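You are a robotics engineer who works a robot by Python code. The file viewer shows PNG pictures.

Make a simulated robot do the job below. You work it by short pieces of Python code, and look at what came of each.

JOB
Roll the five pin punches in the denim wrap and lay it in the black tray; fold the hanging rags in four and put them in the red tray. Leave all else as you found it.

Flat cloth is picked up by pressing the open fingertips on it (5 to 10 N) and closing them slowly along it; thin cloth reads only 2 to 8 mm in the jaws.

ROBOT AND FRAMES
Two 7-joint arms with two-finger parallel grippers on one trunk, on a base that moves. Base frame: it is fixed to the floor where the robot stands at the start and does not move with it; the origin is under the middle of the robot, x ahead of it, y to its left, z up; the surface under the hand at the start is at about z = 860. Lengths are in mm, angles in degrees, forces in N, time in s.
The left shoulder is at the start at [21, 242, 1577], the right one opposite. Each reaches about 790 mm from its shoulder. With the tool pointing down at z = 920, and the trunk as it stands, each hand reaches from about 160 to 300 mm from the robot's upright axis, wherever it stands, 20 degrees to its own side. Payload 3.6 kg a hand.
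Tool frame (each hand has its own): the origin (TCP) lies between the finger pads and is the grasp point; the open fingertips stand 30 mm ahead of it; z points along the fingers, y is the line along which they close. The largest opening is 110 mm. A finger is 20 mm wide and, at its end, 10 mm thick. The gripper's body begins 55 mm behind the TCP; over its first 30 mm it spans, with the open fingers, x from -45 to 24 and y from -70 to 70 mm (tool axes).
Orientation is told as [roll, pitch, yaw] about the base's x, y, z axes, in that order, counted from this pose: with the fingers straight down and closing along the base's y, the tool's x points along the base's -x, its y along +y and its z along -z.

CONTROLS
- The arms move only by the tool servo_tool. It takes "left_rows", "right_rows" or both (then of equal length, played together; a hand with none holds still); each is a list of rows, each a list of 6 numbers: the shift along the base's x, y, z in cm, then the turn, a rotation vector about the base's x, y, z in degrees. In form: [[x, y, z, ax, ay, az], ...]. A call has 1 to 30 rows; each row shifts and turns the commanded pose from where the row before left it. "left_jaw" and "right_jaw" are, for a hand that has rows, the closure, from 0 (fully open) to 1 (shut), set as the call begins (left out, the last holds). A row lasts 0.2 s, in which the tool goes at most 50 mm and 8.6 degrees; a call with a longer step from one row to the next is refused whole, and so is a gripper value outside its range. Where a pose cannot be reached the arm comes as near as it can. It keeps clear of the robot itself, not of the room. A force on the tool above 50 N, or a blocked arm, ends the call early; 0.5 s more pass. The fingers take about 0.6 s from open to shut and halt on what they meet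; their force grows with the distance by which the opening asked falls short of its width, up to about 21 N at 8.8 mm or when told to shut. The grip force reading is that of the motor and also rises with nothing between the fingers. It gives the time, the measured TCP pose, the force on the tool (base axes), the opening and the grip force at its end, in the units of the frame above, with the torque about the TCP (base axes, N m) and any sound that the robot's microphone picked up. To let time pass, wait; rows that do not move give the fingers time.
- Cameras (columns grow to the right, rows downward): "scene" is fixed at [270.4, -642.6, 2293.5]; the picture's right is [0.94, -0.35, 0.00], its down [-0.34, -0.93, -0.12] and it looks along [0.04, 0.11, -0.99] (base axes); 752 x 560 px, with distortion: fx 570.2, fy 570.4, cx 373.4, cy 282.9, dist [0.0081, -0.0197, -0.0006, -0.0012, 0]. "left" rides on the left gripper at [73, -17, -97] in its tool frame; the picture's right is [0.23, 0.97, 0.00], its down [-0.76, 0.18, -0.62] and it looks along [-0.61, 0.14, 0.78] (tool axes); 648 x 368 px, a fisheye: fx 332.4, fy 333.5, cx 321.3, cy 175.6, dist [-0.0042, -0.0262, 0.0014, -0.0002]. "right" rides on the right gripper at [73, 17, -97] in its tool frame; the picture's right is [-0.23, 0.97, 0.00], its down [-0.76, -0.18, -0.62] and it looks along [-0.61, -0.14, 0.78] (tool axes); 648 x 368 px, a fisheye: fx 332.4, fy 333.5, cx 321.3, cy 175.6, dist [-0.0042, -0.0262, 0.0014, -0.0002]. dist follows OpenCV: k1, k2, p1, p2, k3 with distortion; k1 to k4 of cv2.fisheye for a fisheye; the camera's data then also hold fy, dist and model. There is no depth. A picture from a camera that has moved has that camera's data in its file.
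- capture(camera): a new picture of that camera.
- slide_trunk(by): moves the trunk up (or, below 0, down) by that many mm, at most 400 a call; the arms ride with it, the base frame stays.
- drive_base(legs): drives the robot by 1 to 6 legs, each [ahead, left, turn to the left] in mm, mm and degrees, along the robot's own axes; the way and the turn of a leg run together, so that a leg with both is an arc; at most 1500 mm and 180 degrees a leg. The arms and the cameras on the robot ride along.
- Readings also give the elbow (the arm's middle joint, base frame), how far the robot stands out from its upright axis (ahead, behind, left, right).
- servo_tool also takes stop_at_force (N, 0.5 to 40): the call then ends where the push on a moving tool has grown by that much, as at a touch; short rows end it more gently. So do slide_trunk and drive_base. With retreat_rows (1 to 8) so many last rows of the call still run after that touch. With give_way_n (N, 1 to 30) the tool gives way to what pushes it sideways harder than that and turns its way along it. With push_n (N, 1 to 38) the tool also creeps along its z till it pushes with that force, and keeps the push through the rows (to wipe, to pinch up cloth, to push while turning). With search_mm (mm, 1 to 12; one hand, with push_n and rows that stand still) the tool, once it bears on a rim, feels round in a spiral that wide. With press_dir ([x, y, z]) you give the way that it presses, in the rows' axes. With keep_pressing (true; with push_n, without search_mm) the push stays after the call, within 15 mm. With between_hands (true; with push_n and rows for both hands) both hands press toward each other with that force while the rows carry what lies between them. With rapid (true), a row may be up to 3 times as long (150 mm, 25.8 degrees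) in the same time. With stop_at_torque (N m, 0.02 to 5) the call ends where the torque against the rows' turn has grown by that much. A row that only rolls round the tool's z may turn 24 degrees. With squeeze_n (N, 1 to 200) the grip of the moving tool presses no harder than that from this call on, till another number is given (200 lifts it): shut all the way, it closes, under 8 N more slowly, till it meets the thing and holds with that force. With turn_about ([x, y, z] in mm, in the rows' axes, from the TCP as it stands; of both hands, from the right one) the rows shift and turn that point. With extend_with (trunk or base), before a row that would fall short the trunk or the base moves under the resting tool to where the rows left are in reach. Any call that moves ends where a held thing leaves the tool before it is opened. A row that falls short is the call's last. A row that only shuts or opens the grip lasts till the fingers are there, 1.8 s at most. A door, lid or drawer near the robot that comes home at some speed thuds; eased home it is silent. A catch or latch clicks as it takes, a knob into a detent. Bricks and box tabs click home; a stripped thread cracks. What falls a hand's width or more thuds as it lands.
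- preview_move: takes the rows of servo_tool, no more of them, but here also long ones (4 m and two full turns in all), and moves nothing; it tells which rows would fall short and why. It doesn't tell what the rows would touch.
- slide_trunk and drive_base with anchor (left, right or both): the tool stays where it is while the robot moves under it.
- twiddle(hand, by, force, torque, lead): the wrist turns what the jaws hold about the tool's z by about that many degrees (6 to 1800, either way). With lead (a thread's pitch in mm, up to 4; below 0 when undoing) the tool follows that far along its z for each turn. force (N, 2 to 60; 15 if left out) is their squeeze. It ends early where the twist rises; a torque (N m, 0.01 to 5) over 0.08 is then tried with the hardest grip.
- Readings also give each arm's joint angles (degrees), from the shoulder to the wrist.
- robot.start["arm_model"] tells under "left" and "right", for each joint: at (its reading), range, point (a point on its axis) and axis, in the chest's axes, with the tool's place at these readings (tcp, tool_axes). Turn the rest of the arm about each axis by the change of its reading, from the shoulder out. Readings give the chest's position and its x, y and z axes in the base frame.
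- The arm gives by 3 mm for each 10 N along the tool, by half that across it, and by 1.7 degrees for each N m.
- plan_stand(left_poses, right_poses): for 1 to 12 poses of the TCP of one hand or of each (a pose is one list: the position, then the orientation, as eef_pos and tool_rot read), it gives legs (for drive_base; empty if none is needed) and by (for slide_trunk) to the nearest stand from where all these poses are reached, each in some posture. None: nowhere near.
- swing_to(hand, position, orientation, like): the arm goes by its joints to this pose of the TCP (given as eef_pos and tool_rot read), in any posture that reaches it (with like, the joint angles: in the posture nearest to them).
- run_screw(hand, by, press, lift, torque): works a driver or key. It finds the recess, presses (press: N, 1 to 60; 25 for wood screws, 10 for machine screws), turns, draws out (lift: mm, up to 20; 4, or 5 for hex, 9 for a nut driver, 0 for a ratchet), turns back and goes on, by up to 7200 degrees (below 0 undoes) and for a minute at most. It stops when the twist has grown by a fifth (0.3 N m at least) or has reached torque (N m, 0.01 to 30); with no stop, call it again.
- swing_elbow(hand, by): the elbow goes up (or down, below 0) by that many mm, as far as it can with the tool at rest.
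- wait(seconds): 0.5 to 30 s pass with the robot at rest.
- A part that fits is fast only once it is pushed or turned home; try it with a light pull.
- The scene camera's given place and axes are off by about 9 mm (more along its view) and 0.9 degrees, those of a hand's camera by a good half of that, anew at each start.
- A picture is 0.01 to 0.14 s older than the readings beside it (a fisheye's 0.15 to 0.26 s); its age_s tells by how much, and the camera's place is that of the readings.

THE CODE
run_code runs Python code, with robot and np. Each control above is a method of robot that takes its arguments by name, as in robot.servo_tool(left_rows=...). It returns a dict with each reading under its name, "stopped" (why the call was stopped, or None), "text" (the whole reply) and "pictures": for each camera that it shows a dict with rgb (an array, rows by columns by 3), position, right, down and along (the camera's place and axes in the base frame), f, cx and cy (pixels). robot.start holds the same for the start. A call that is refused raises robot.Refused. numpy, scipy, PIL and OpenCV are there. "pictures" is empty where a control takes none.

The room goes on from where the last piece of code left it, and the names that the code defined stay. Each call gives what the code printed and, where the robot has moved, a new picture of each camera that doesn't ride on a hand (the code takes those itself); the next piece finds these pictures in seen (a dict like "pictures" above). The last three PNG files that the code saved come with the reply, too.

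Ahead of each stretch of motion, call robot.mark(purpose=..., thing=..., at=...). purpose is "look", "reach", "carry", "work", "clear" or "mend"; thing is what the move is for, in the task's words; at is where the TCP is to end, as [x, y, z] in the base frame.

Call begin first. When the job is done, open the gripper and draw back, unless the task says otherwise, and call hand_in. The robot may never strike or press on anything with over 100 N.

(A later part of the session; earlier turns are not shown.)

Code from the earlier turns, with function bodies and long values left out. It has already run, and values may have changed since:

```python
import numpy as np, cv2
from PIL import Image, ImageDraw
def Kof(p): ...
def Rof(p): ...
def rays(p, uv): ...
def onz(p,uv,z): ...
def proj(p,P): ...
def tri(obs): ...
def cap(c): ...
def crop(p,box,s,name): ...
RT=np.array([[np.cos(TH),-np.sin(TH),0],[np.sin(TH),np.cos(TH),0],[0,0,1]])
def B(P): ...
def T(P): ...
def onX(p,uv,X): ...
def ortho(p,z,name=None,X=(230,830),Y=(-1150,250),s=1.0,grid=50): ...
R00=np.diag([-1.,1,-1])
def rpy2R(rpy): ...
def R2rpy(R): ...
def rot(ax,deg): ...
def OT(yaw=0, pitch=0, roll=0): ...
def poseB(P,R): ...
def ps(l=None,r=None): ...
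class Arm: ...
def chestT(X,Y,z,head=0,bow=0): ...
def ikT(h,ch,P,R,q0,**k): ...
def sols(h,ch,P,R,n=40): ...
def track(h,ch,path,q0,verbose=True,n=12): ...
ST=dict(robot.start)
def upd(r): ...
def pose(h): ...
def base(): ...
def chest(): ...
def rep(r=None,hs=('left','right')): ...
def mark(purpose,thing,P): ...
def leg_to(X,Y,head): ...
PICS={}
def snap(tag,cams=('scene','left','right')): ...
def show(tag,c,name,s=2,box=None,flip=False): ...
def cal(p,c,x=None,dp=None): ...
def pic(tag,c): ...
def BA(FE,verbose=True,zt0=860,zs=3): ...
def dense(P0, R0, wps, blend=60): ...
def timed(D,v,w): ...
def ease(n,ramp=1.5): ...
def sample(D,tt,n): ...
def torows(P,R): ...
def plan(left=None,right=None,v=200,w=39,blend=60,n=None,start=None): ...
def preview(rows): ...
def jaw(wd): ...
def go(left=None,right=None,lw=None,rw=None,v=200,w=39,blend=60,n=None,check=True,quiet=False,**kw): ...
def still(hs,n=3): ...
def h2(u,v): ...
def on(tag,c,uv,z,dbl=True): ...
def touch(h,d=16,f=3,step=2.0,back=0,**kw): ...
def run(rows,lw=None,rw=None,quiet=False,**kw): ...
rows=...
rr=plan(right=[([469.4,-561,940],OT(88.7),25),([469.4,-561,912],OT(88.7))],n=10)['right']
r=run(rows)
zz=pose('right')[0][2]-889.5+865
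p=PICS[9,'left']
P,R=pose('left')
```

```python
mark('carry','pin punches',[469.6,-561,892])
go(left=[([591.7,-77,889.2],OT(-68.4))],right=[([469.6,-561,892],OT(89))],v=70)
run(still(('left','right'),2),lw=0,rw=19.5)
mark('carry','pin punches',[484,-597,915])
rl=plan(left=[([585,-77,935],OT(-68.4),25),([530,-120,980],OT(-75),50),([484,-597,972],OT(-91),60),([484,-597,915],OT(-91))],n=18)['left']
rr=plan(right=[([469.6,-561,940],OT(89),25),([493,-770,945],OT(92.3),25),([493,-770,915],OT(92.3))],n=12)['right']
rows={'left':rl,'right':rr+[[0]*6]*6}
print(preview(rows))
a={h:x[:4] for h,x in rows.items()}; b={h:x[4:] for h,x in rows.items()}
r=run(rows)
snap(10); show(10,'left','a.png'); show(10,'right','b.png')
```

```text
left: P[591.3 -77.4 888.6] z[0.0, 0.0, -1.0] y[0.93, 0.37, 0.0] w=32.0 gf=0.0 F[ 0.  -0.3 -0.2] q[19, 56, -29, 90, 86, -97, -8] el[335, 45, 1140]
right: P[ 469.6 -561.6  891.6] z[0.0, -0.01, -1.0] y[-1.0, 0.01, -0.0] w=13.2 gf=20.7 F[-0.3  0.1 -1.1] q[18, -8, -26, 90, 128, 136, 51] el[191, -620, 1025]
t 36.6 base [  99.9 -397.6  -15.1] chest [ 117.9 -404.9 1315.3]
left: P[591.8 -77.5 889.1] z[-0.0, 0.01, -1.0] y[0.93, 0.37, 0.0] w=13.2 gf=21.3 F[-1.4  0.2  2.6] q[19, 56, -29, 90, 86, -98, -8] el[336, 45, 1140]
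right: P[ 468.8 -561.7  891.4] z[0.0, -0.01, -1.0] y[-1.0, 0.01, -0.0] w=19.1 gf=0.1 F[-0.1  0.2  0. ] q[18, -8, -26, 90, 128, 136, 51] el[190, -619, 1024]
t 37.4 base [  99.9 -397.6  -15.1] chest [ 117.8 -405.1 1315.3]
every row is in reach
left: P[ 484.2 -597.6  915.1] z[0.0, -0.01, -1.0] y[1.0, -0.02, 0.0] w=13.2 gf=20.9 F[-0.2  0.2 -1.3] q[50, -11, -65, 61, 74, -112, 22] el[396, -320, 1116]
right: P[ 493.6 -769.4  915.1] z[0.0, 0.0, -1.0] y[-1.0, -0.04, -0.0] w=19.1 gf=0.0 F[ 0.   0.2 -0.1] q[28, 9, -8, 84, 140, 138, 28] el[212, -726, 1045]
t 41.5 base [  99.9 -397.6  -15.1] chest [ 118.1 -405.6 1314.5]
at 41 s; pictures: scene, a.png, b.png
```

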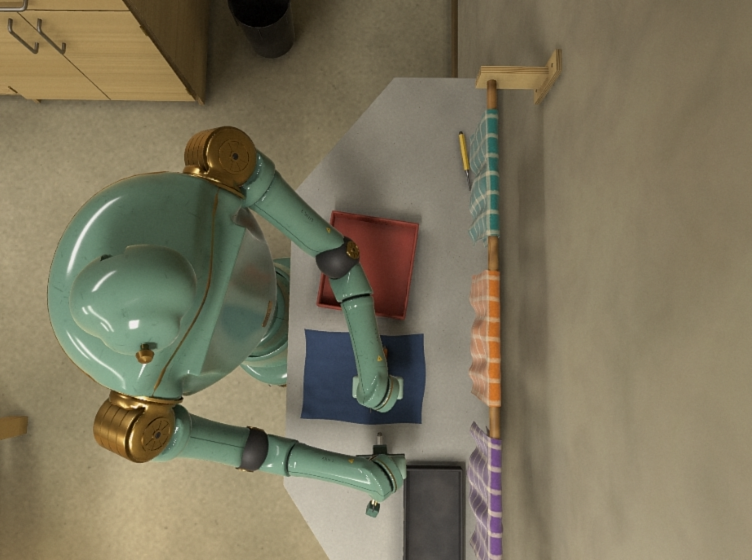

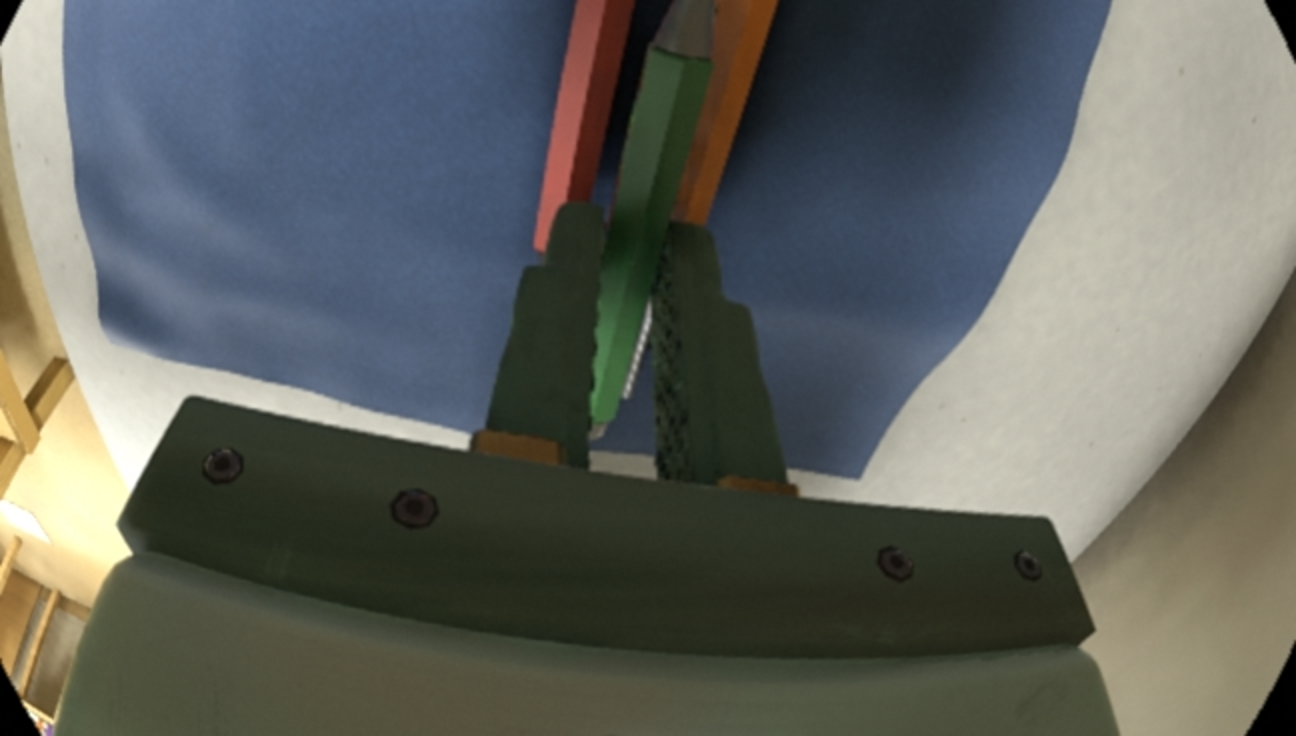

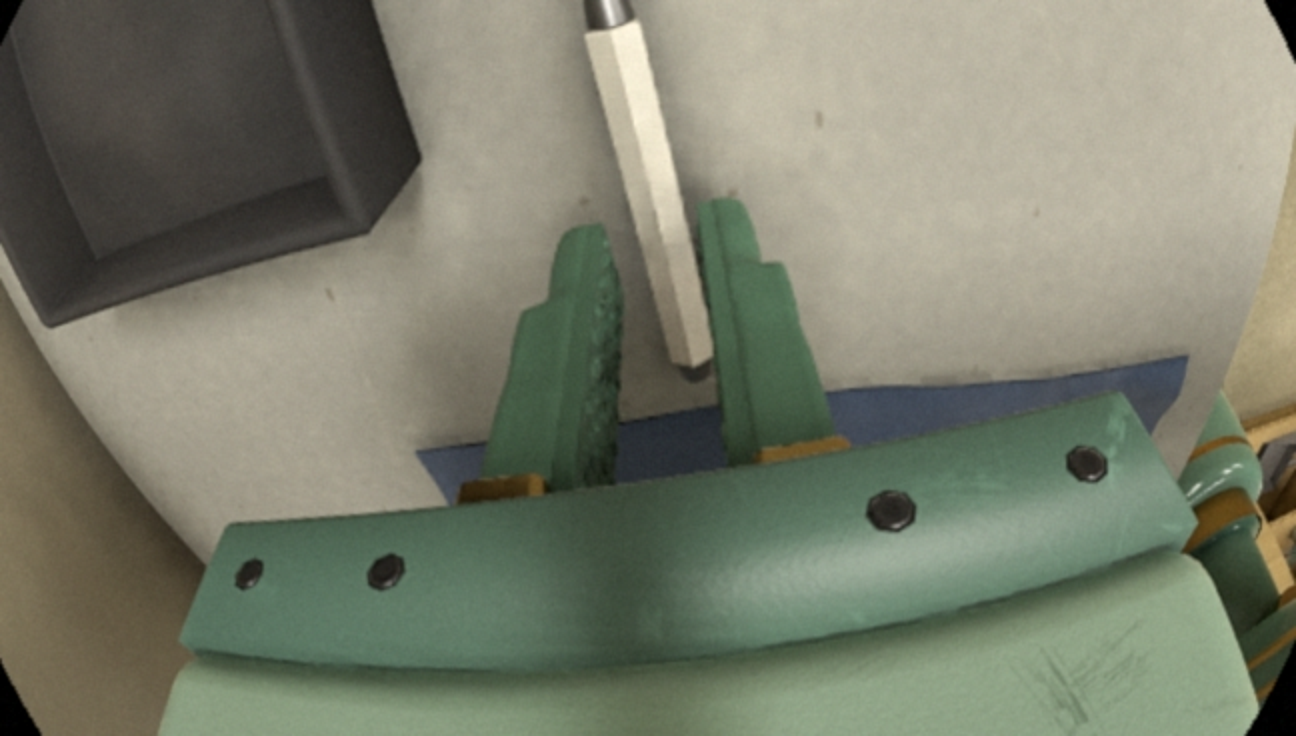

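```python
zz=pose('left')[0][2]-889.1+864
print('green held',on(10,'left',[(681,52),(648,170),(602,422)],zz))
print('red',on(10,'left',[(604,5),(568,180)],866.5),'orange far edge',on(10,'left',[(777,2),(709,222)],866.5),'orange tip',on(10,'left',[(626,397)],866.5))
print('white',on(10,'right',[(613,27),(690,362)],864),pose('right')[0])
Ry=OT(-80.5,0,-12)
print(Ry[:,2],Ry[:,0])
rl=plan(left=[([484,-597,975],OT(-91),50),([540,-100,975],Ry,100),([660,10,940],Ry,40),([694,0,920],Ry),([694,0,890],Ry)])
print(len(rl['left']),preview(rl))
track('left',chest(),[pose('left'),([540,-100,975],Ry),([694,0,890],Ry)],ST['left_joint angles']);
```

```text
green held [[ 485.8 -554.5  890. ]
 [ 485.  -580.2  890. ]
 [ 488.  -653.2  890. ]]
red [[ 469.5 -552.4  866.5]
 [ 468.8 -596.7  866.5]] orange far edge [[ 506.4 -543.   866.5]
 [ 505.5 -601.1  866.5]] orange tip [[ 496.4 -664.7  866.5]]
white [[ 495.5 -817.9  864. ]
 [ 493.  -721.8  864. ]] [ 493.6 -769.4  915.1]
[ 0.  -0.2 -1. ] [-0.2  1.  -0.2]
21 every row is in reach
[ 484.2 -597.6  915.1] q [  50  -11  -65   61   74 -112   22] elbow [ 396 -321 1116] err 0.0
[ 540 -100  975] q [  7  74 -21 110 104 -86 -17] elbow [ 308  102 1222] err 0.1
[694   0 890] q [ 45  44 -26  35  92 -95 -63] elbow [ 423  -22 1158] err 0.1
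at 41 s; pictures: scene
```

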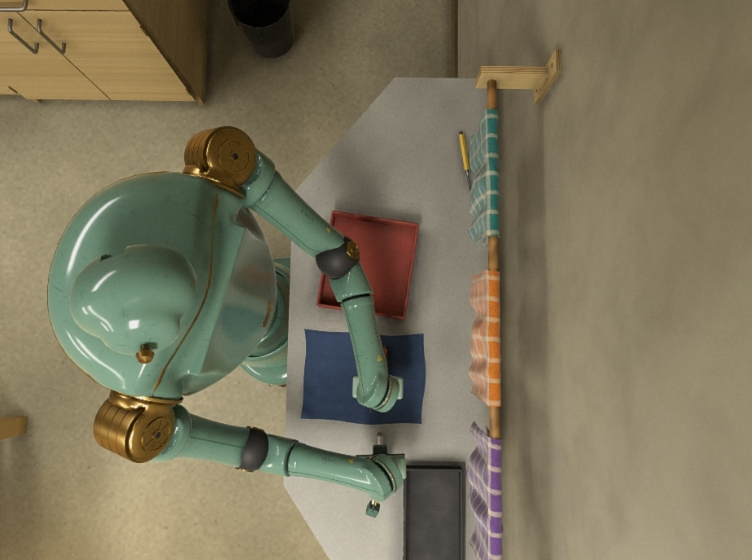

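```python
def OY(yaw,lean=0): return rot([0,0,1],yaw)@rot([0,1,0],lean)@R00
def TP(P,R,*b): return (np.array(P,float)-30*R[:,2],R,*b)   # waypoint given by the fingertips' middle
def tip(h): P,R=pose(h); return P+30*R[:,2]
mark('carry','pin punches',[483,-597,904])
go(left=[([483,-597,904.5],OT(-92.2))],right=[([494.8,-771,903],OT(91.6)),([494.8,-771,890.3],OT(91.6))],rw=34,v=50)
run(still(('left','right'),2),lw=22,rw=0)
snap(11,('left',))
Ry=OY(-81.2,-8)
mark('reach','pin punches',[695,7,920])
rl=plan(left=[([483,-597,975],OT(-91),50),([530,-110,975],OY(-84,-5),100),TP([660,10,905],Ry,40),TP([695,3,888],Ry)],n=19)['left']
rr=plan(right=[([494.8,-771,945],OT(91),25),([490.5,-564,945],OT(89),25),([490.5,-564,920],OT(89))],n=12)['right']
rows={'left':rl,'right':[[0]*6]*7+rr}
print(preview(rows)); r=run(rows,lw=34)
snap(12); show(11,'left','c.png'); show(12,'left','a.png'); show(12,'right','b.png')
```

```text
left: P[ 483.5 -597.1  903.9] z[0.0, 0.0, -1.0] y[1.0, -0.03, -0.0] w=13.2 gf=21.3 F[ 0.3 -0.2 -1.4] q[50, -12, -66, 58, 73, -110, 19] el[393, -323, 1115]
right: P[ 494.5 -771.2  890.8] z[-0.01, 0.0, -1.0] y[-1.0, -0.02, 0.01] w=34.0 gf=0.1 F[ 0.   0.2 -0.4] q[27, 6, -5, 80, 140, 131, 30] el[215, -713, 1042]
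t 42.7 base [  99.9 -397.6  -15.1] chest [ 118.1 -405.4 1314.5]
left: P[ 483.3 -596.8  904. ] z[0.0, 0.0, -1.0] y[1.0, -0.03, -0.0] w=22.1 gf=0.0 F[ 0.2 -0.2 -0.4] q[50, -12, -66, 58, 73, -110, 19] el[394, -322, 1115]
right: P[ 494.3 -770.7  890.9] z[-0.01, 0.0, -1.0] y[-1.0, -0.03, 0.01] w=13.2 gf=21.7 F[-0.   0.1 -0.2] q[27, 6, -5, 80, 140, 131, 30] el[215, -713, 1042]
t 44.1 base [  99.9 -397.6  -15.1] chest [ 118.2 -405.5 1314.5]
every row is in reach
left: P[694.2   6.9 918.7] z[0.02, -0.13, -0.99] y[0.99, 0.15, -0.0] w=34.3 gf=0.0 F[-0.2  0.2 -0.2] q[40, 46, -20, 48, 88, -101, -54] el[407, -5, 1154]
right: P[ 490.8 -564.3  919.6] z[0.0, 0.0, -1.0] y[-1.0, 0.02, 0.0] w=13.2 gf=21.7 F[ 0.1 -0.1 -1.7] q[24, -8, -26, 89, 126, 144, 48] el[217, -627, 1036]
t 49.1 base [  99.9 -397.6  -15.1] chest [ 118.2 -405.  1315. ]
at 49 s; pictures: scene, c.png, a.png, b.png
```

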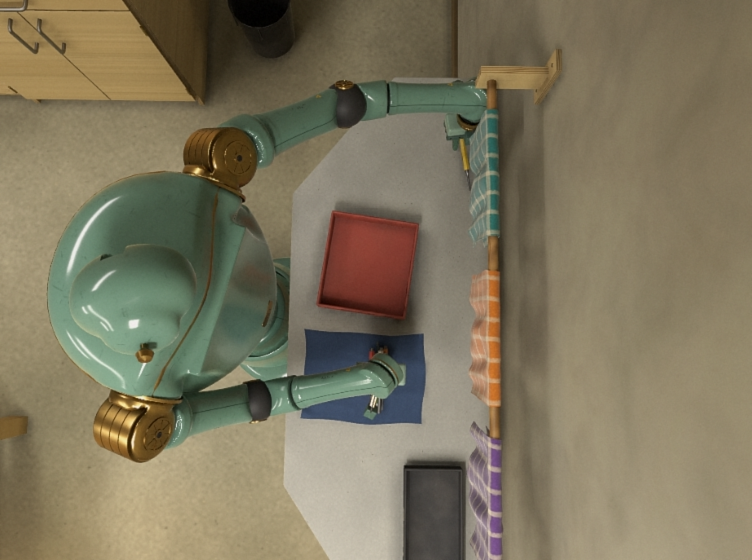

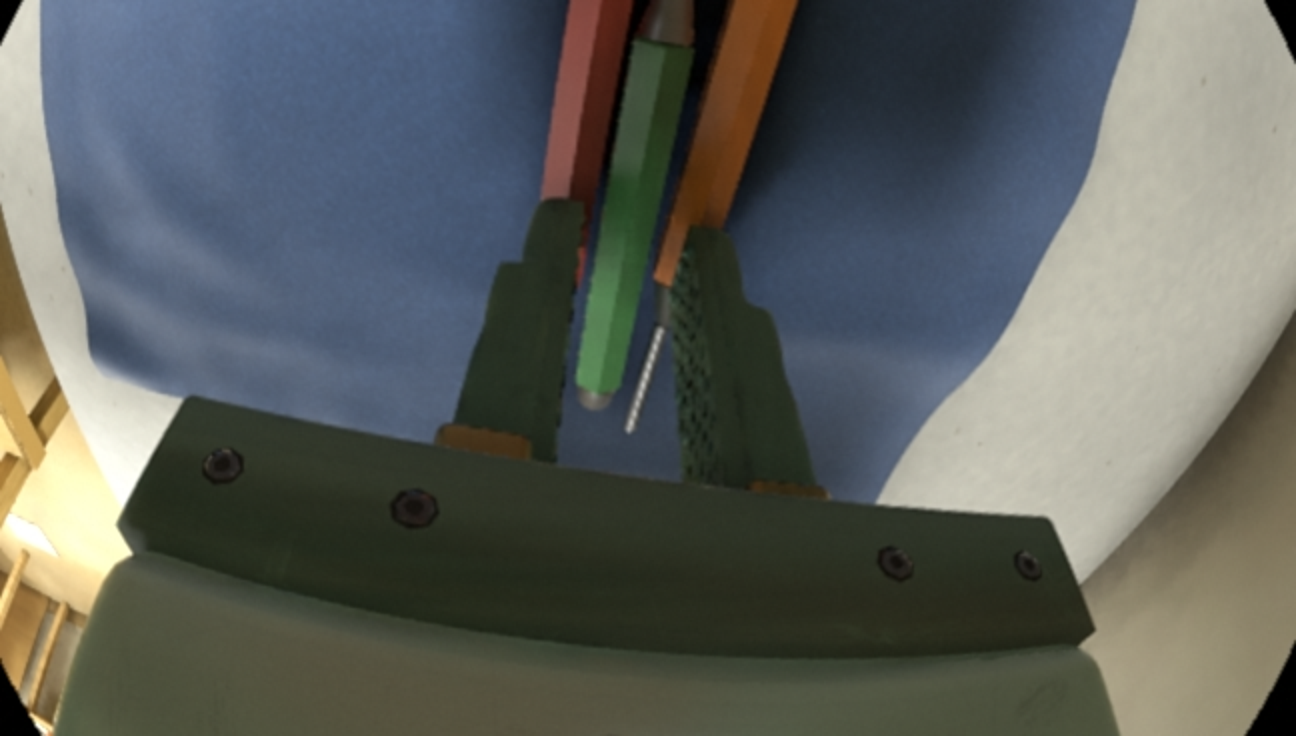

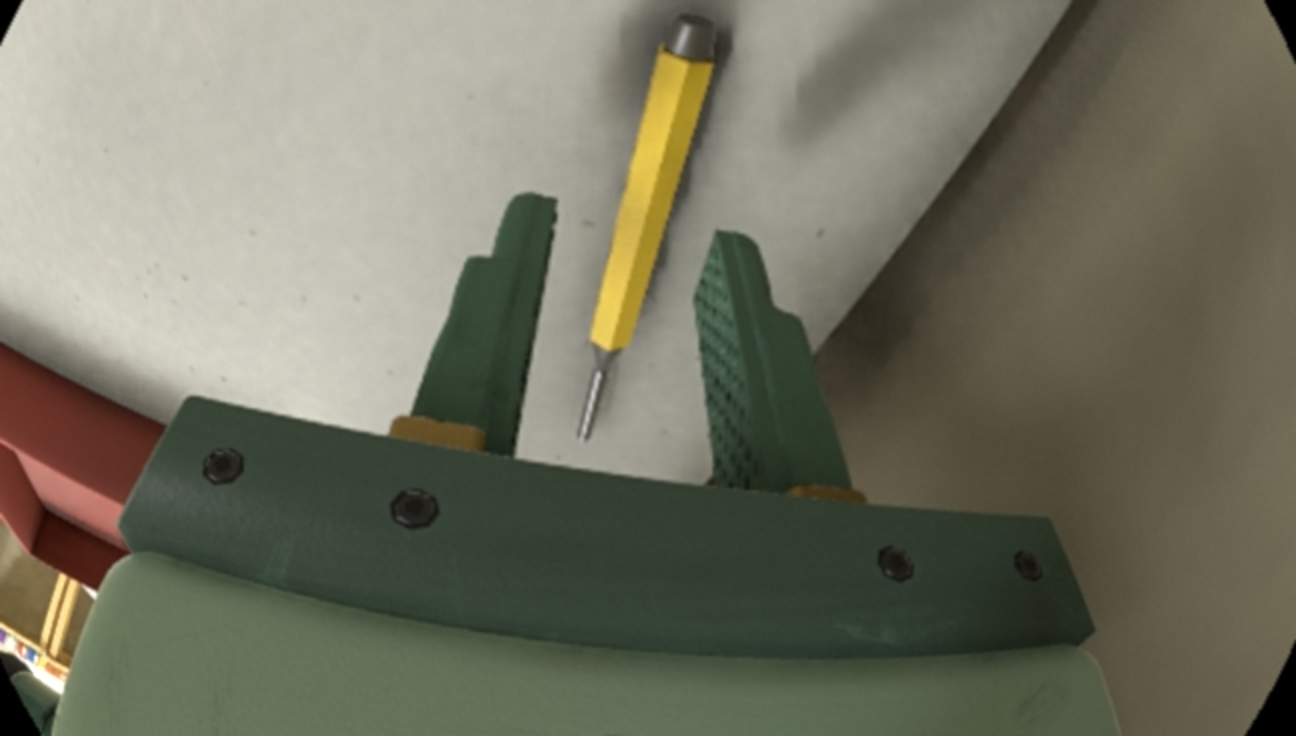

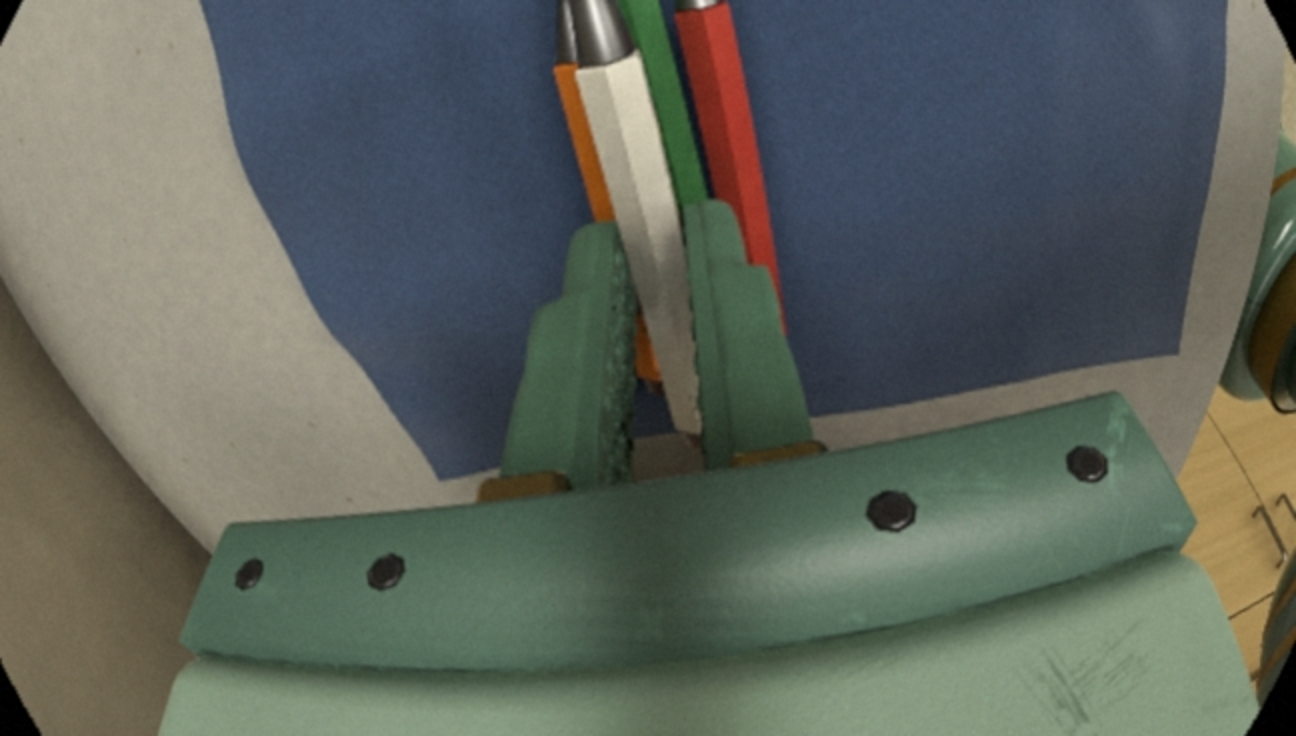

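```python
y=on(12,'left',[(686,55),(609,346)],864); print('yellow',y, tip('left'))
print('red',on(12,'right',[(703,8),(762,220)],866.5),'orange far',on(12,'right',[(556,68),(593,218)],866.5),'white held',on(12,'right',[(608,62),(645,180)],pose('right')[0][2]-890.9+865))
xg=np.interp(3,y[::-1,1],y[::-1,0])-2.3; print(xg)
mark('carry','pin punches',[490.5,-564,905])
go(left=[TP([xg,3,860.3],Ry)],right=[([490.8,-564,905.3],OT(89))],v=60)
run(still(('left','right'),2),lw=0,rw=24)
snap(13,('left','right')); show(13,'left','a.png'); show(13,'right','b.png')
```

```text
yellow [[694.9  38.2 864. ]
 [710.2 -58.2 864. ]] [694.8   3.  889. ]
red [[ 469.4 -612.1  866.5]
 [ 465.8 -556.1  866.5]] orange far [[ 504.8 -606.5  866.5]
 [ 507.4 -566.7  866.5]] white held [[ 489.9 -610.7  893.7]
 [ 489.2 -585.3  893.7]]
698.181782728849
left: P[697.5   6.4 890.2] z[0.02, -0.14, -0.99] y[0.99, 0.15, -0.0] w=34.3 gf=0.1 F[-0.1 -0.   0. ] q[43, 43, -21, 38, 84, -95, -61] el[419, -23, 1151]
right: P[ 490.5 -564.4  906. ] z[0.0, 0.0, -1.0] y[-1.0, 0.02, 0.0] w=13.2 gf=20.9 F[ 0.2 -0.  -1.4] q[23, -9, -24, 87, 127, 139, 49] el[213, -618, 1034]
t 50.3 base [  99.9 -397.6  -15.1] chest [ 118.2 -404.9 1315. ]
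left: P[697.8   6.6 889.8] z[0.02, -0.14, -0.99] y[0.99, 0.15, -0.0] w=13.2 gf=21.1 F[-0.1  0.2  0.6] q[44, 43, -21, 38, 84, -95, -62] el[420, -24, 1152]
right: P[ 490.9 -564.2  905.6] z[0.0, 0.0, -1.0] y[-1.0, 0.02, 0.0] w=24.1 gf=0.1 F[ 0.3  0.1 -0.1] q[23, -9, -24, 87, 127, 138, 49] el[212, -617, 1034]
t 51.1 base [  99.9 -397.6  -15.1] chest [ 118.  -404.9 1315. ]
at 51 s; pictures: scene, a.png, b.png
```

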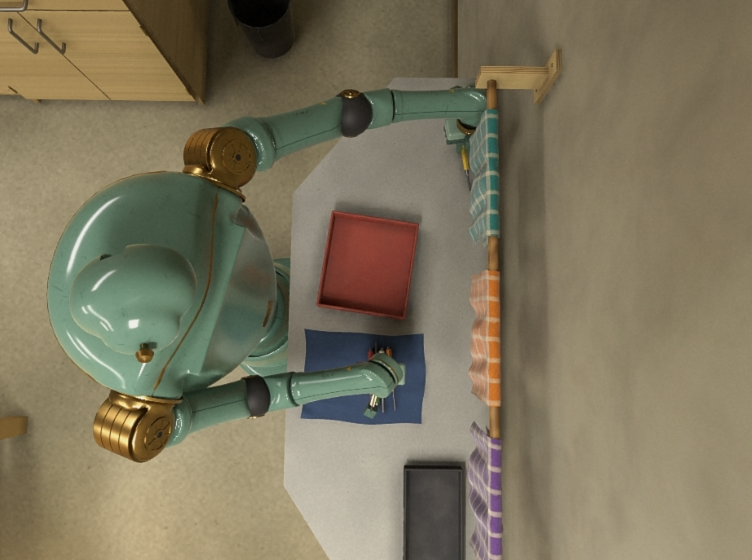

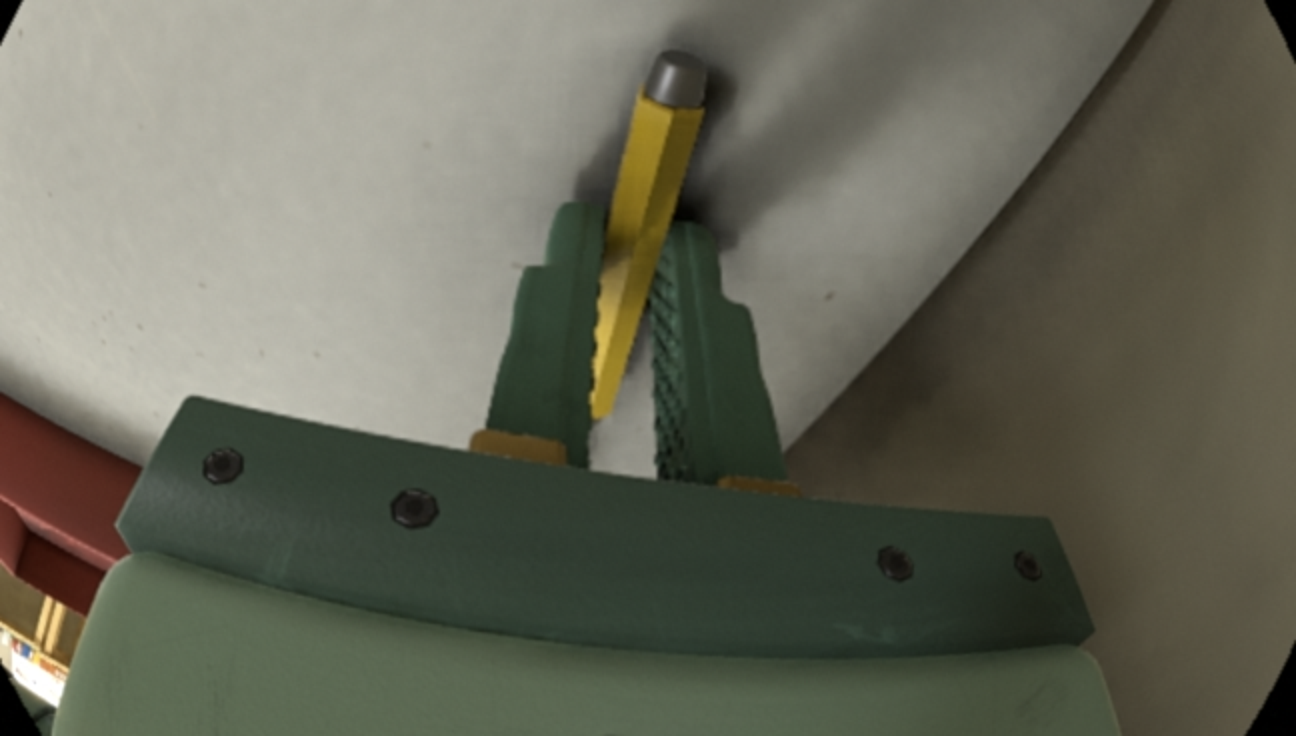

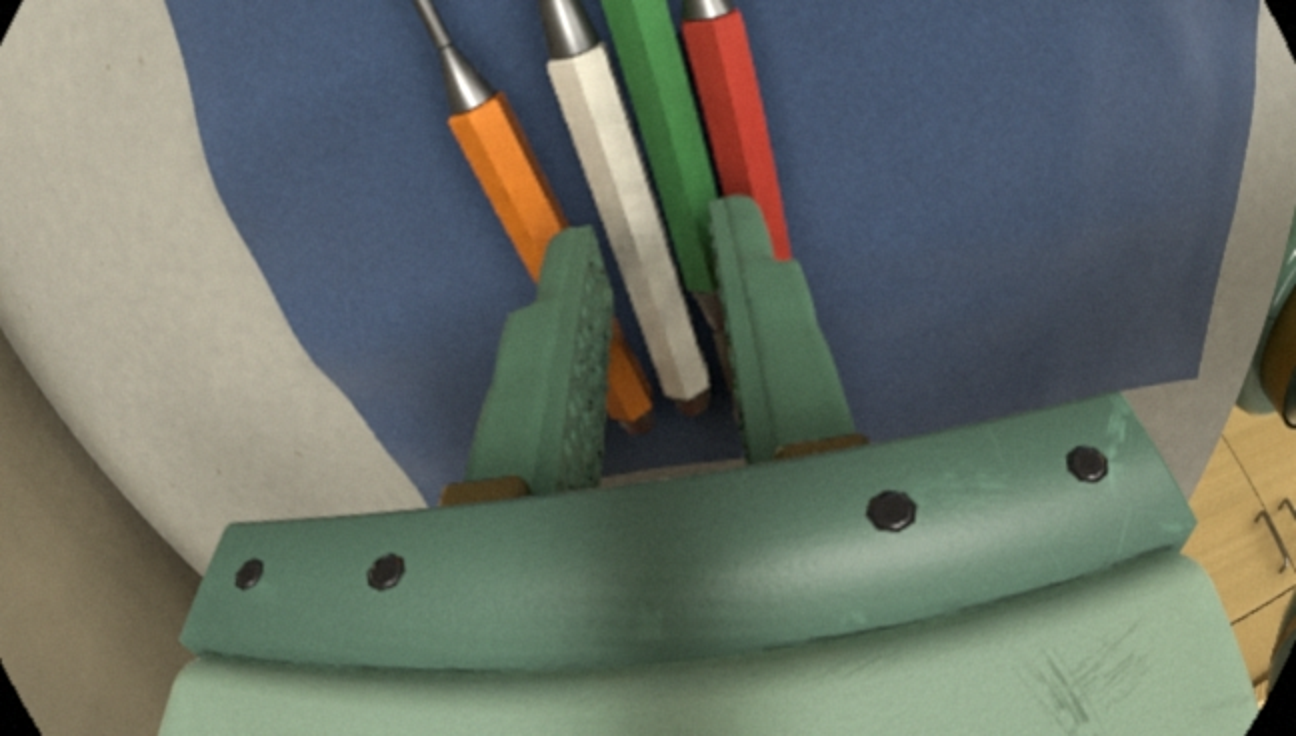

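```python
mark('carry','pin punches',[443,-552,892])
Rp=OY(-91,-8)
rl=plan(left=[TP([690,6,895],Ry,25),TP([560,-60,945],OY(-84,-8),80),TP([443,-556,942],Rp,60),TP([443,-556,862.5],Rp)],n=22)['left']
rr=plan(right=[([491,-564,955],OT(89),30),([545,-740,965],OY(89,-8))],n=10)['right']
rows={'left':rl,'right':rr+[[0]*6]*12}
print(preview(rows)); r=run(rows)
snap(14); show(14,'left','a.png'); show(14,'right','b.png')
```

```text
every row is in reach
left: P[ 442.  -551.8  892.6] z[0.0, -0.14, -0.99] y[1.0, -0.01, 0.01] w=13.2 gf=20.7 F[-0.3 -0.6  1.4] q[37, 1, -64, 85, 68, -110, 24] el[373, -243, 1062]
right: P[ 544.4 -739.8  965.7] z[0.01, 0.14, -0.99] y[-1.0, 0.01, -0.01] w=24.1 gf=0.0 F[-0.2  0.   0. ] q[39, 5, -7, 76, 139, 145, 27] el[268, -719, 1078]
t 56.6 base [  99.9 -397.6  -15.1] chest [ 117.9 -405.4 1314.8]
at 57 s; pictures: scene, a.png, b.png
```

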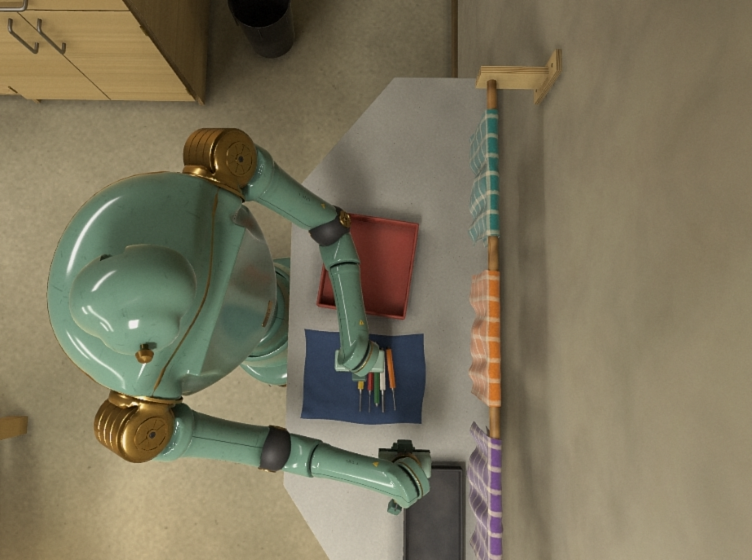

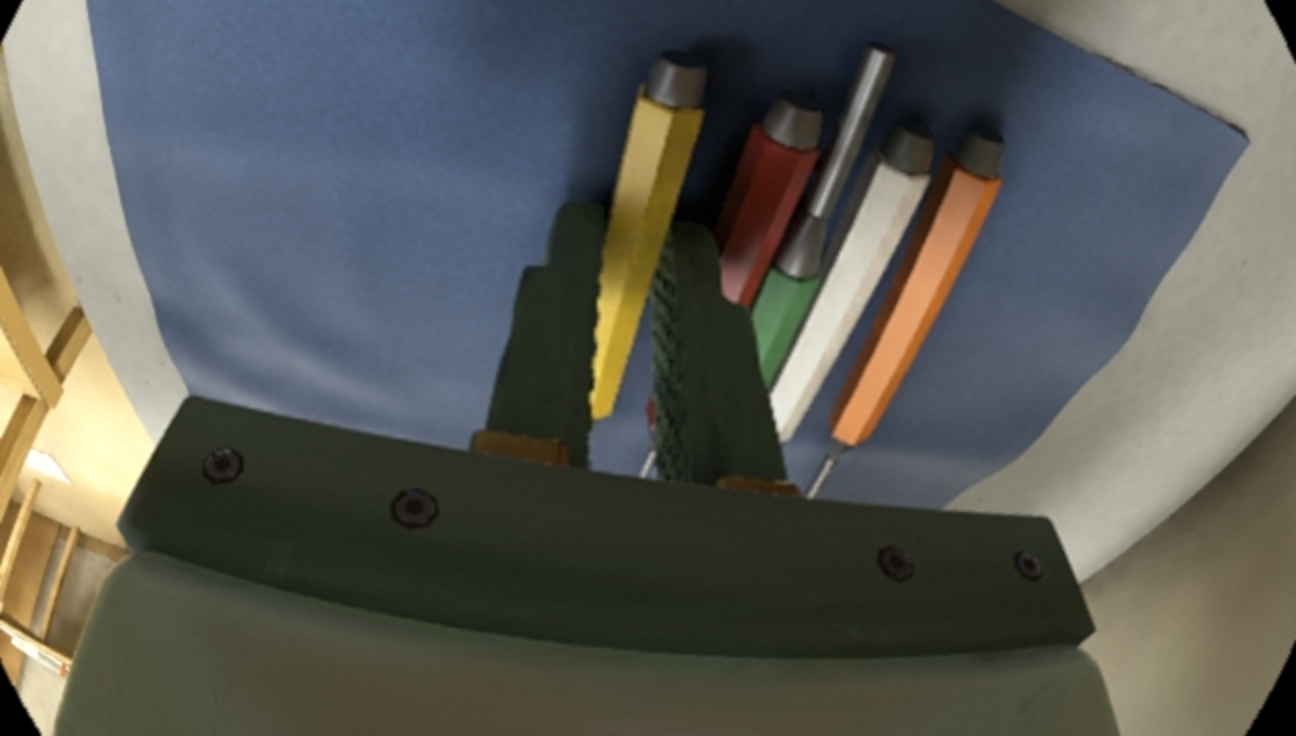

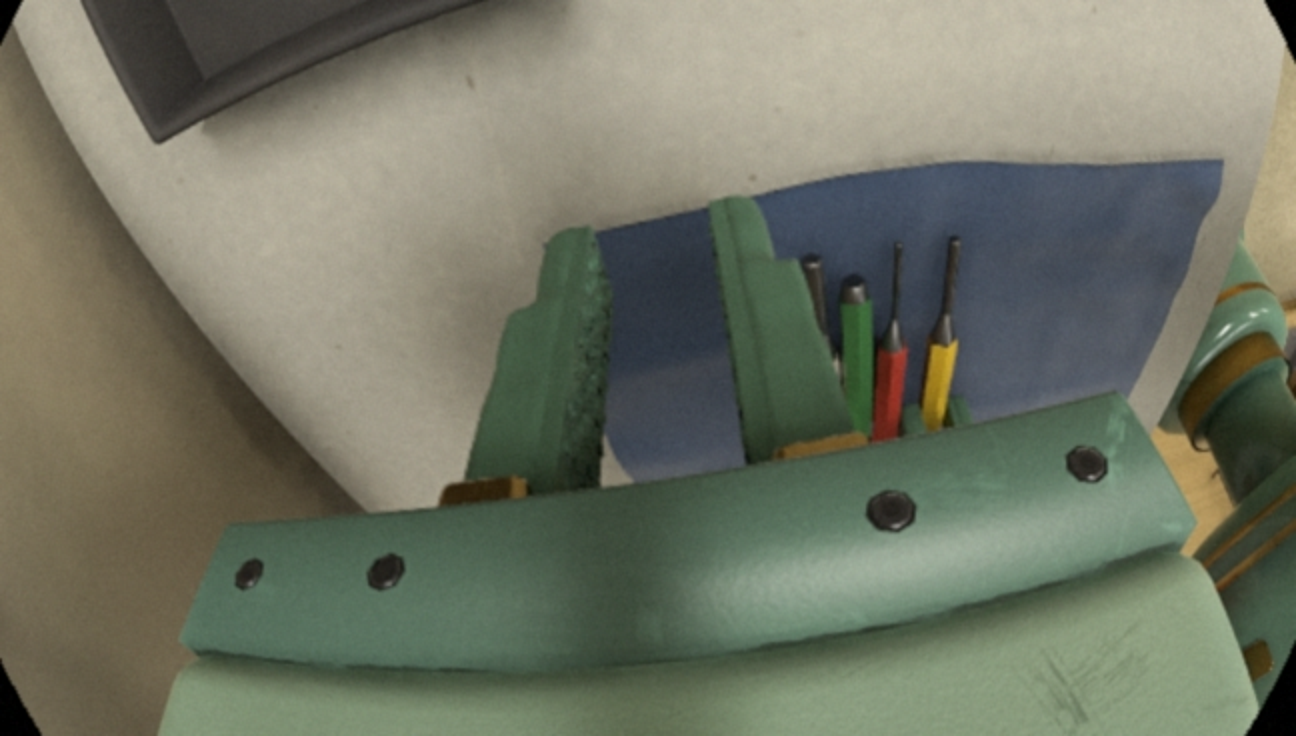

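```python
mark('clear','pin punches',[442,-552,893])
run(still(('left',),2),lw=20,quiet=True)
mark('reach','denim wrap',[572,-509,915])
rl=plan(left=[TP([443,-556,905],Rp,25),TP([572,-509,905],OT(-91),25),TP([572,-509,882],OT(-91))],n=9)['left']
rr=plan(right=[TP([570,-659,905],OT(89),25),TP([570,-659,882],OT(89))],n=6)['right']
rows={'left':rl,'right':[[0]*6]*3+rr}
t=preview(rows); print(t)
if 'every' in t:
    run({h:x[:2] for h,x in rows.items()},quiet=True) if False else None
    r=run(rows,rw=32)
    snap(15); show(15,'left','a.png'); show(15,'right','b.png')
```

```text
every row is in reach
left: P[ 571.8 -509.1  911.8] z[-0.0, 0.01, -1.0] y[1.0, -0.02, -0.0] w=20.1 gf=0.0 F[-0.1  0.2 -0.2] q[50, 0, -57, 63, 75, -113, 9] el[425, -261, 1113]
right: P[ 570.4 -658.8  911.8] z[-0.0, 0.0, -1.0] y[-1.0, 0.02, 0.0] w=32.3 gf=0.1 F[ 0.  -0.1  0. ] q[38, -9, -9, 64, 134, 125, 44] el[281, -644, 1079]
t 59.7 base [  99.9 -397.6  -15.1] chest [ 118.1 -405.3 1314.8]
at 60 s; pictures: scene, a.png, b.png
```

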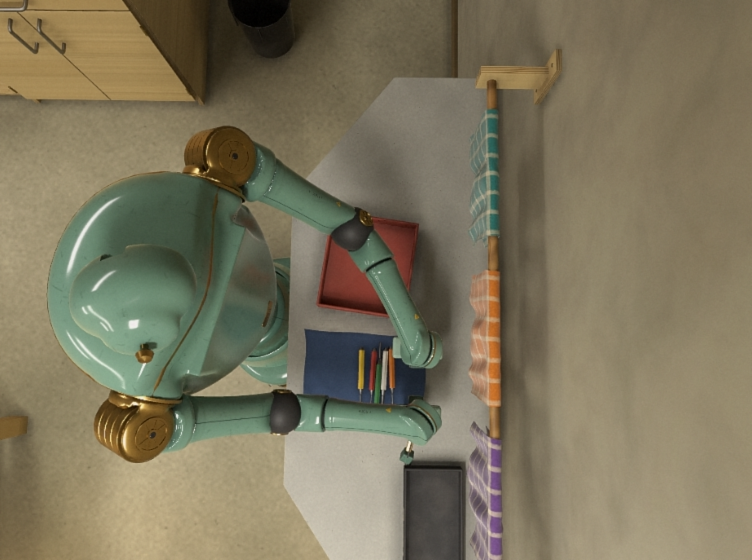

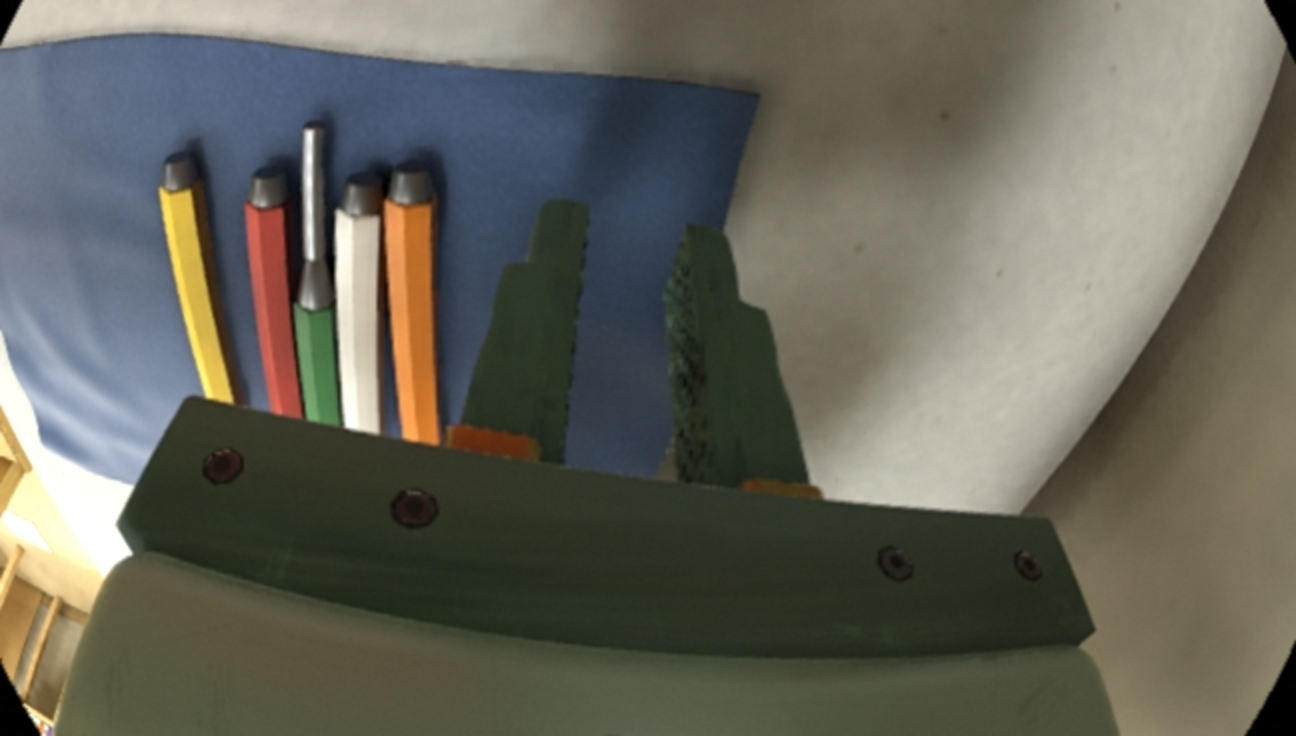

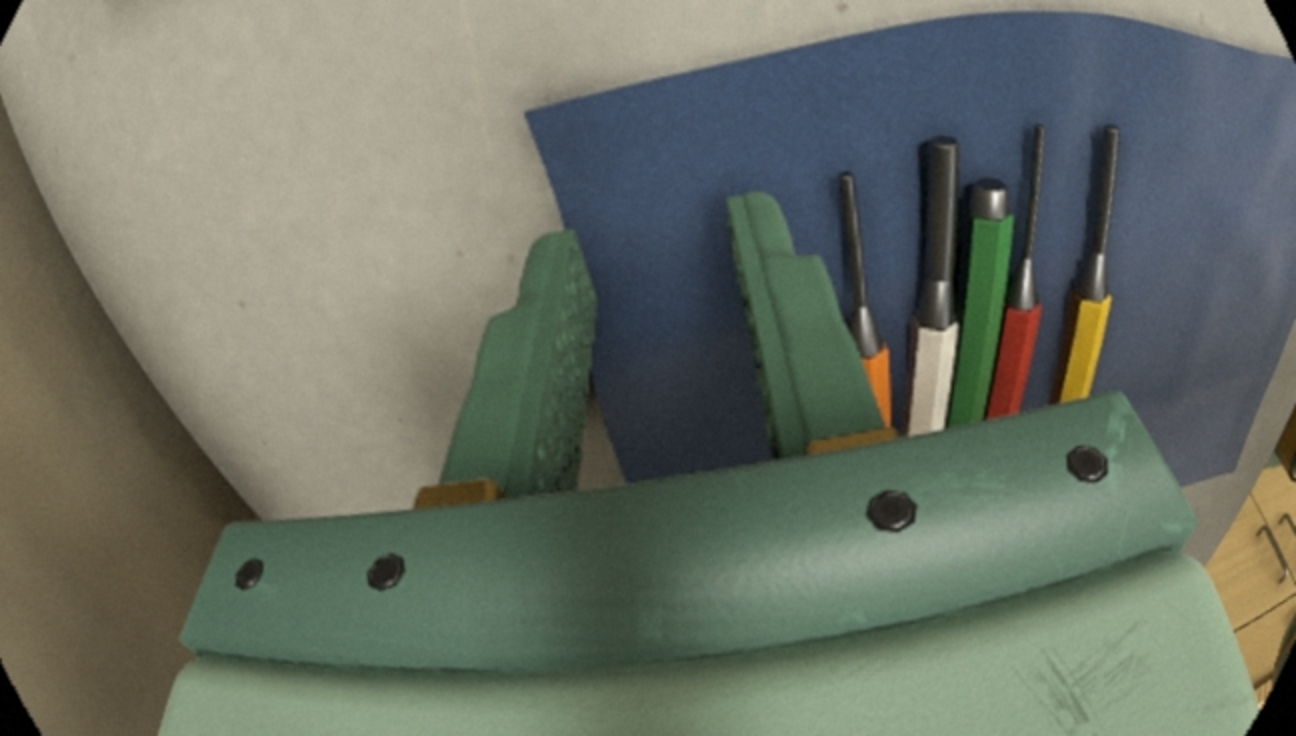

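```python
def overlay(tag,h,name,box=(230,60,430,220),s=6):
    p0=PICS[tag,h]; st=p0['st']; P=T(st[h+'_eef_pos']); R=RT.T@rpy2R(st[h+'_tool_rot']); wd=st[h+'_gripper_width']
    im=Image.fromarray(p0['rgb']).crop(box); im=im.resize((im.width*s,im.height*s),Image.BICUBIC); d=ImageDraw.Draw(im)
    for p,c in ((p0,'red'),(pic(tag,h),'yellow')):
        for sg in (-1,1):
            pts=[[10,sg*wd/2,-20],[10,sg*wd/2,30],[10,sg*(wd/2+10),30],[10,sg*wd/2,30],[-10,sg*wd/2,30],[-10,sg*wd/2,-20]]
            uv=(proj(p,B(P+np.array(pts)@R.T))-box[:2]+0.5)*s; d.line([tuple(x) for x in uv],fill=c)
    im.save(name)
overlay(15,'left','a.png'); overlay(15,'right','b.png')
print('L edge',on(15,'left',[(760,95),(742,160),(725,225)],860),'nominal',T(onz(PICS[15,'left'],[h2(760,95),h2(725,225)],860)))
print('R edge',on(15,'right',[(525,113),(548,175),(565,228),(625,478)],860),'nominal',T(onz(PICS[15,'right'],[h2(525,113),h2(565,228)],860)))
print('rods L',on(15,'left',[(180,190),(267,205),(314,306),(359,212),(410,202)],866))
print('rods R',on(15,'right',[(1112,128),(1040,127),(988,190),(941,145),(847,175)],866))
```

```text
L edge [[ 597.5 -477.4  860. ]
 [ 597.7 -494.9  860. ]
 [ 598.3 -513.6  860. ]] nominal [[ 589.6 -472.2  860. ]
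 [ 590.5 -507.   860. ]]
R edge [[ 594.1 -693.   860. ]
 [ 593.7 -676.3  860. ]
 [ 594.  -661.2  860. ]
 [ 603.8 -566.2  860. ]] nominal [[ 590.4 -692.2  860. ]
 [ 590.4 -660.2  860. ]]
rods L [[ 443.8 -522.7  866. ]
 [ 474.7 -524.7  866. ]
 [ 487.  -556.5  866. ]
 [ 503.  -523.4  866. ]
 [ 517.3 -518.6  866. ]]
rods R [[ 445.3 -665.5  866. ]
 [ 469.9 -667.9  866. ]
 [ 485.5 -652.2  866. ]
 [ 498.7 -666.5  866. ]
 [ 523.4 -662.6  866. ]]
at 60 s; pictures: a.png, b.png
```

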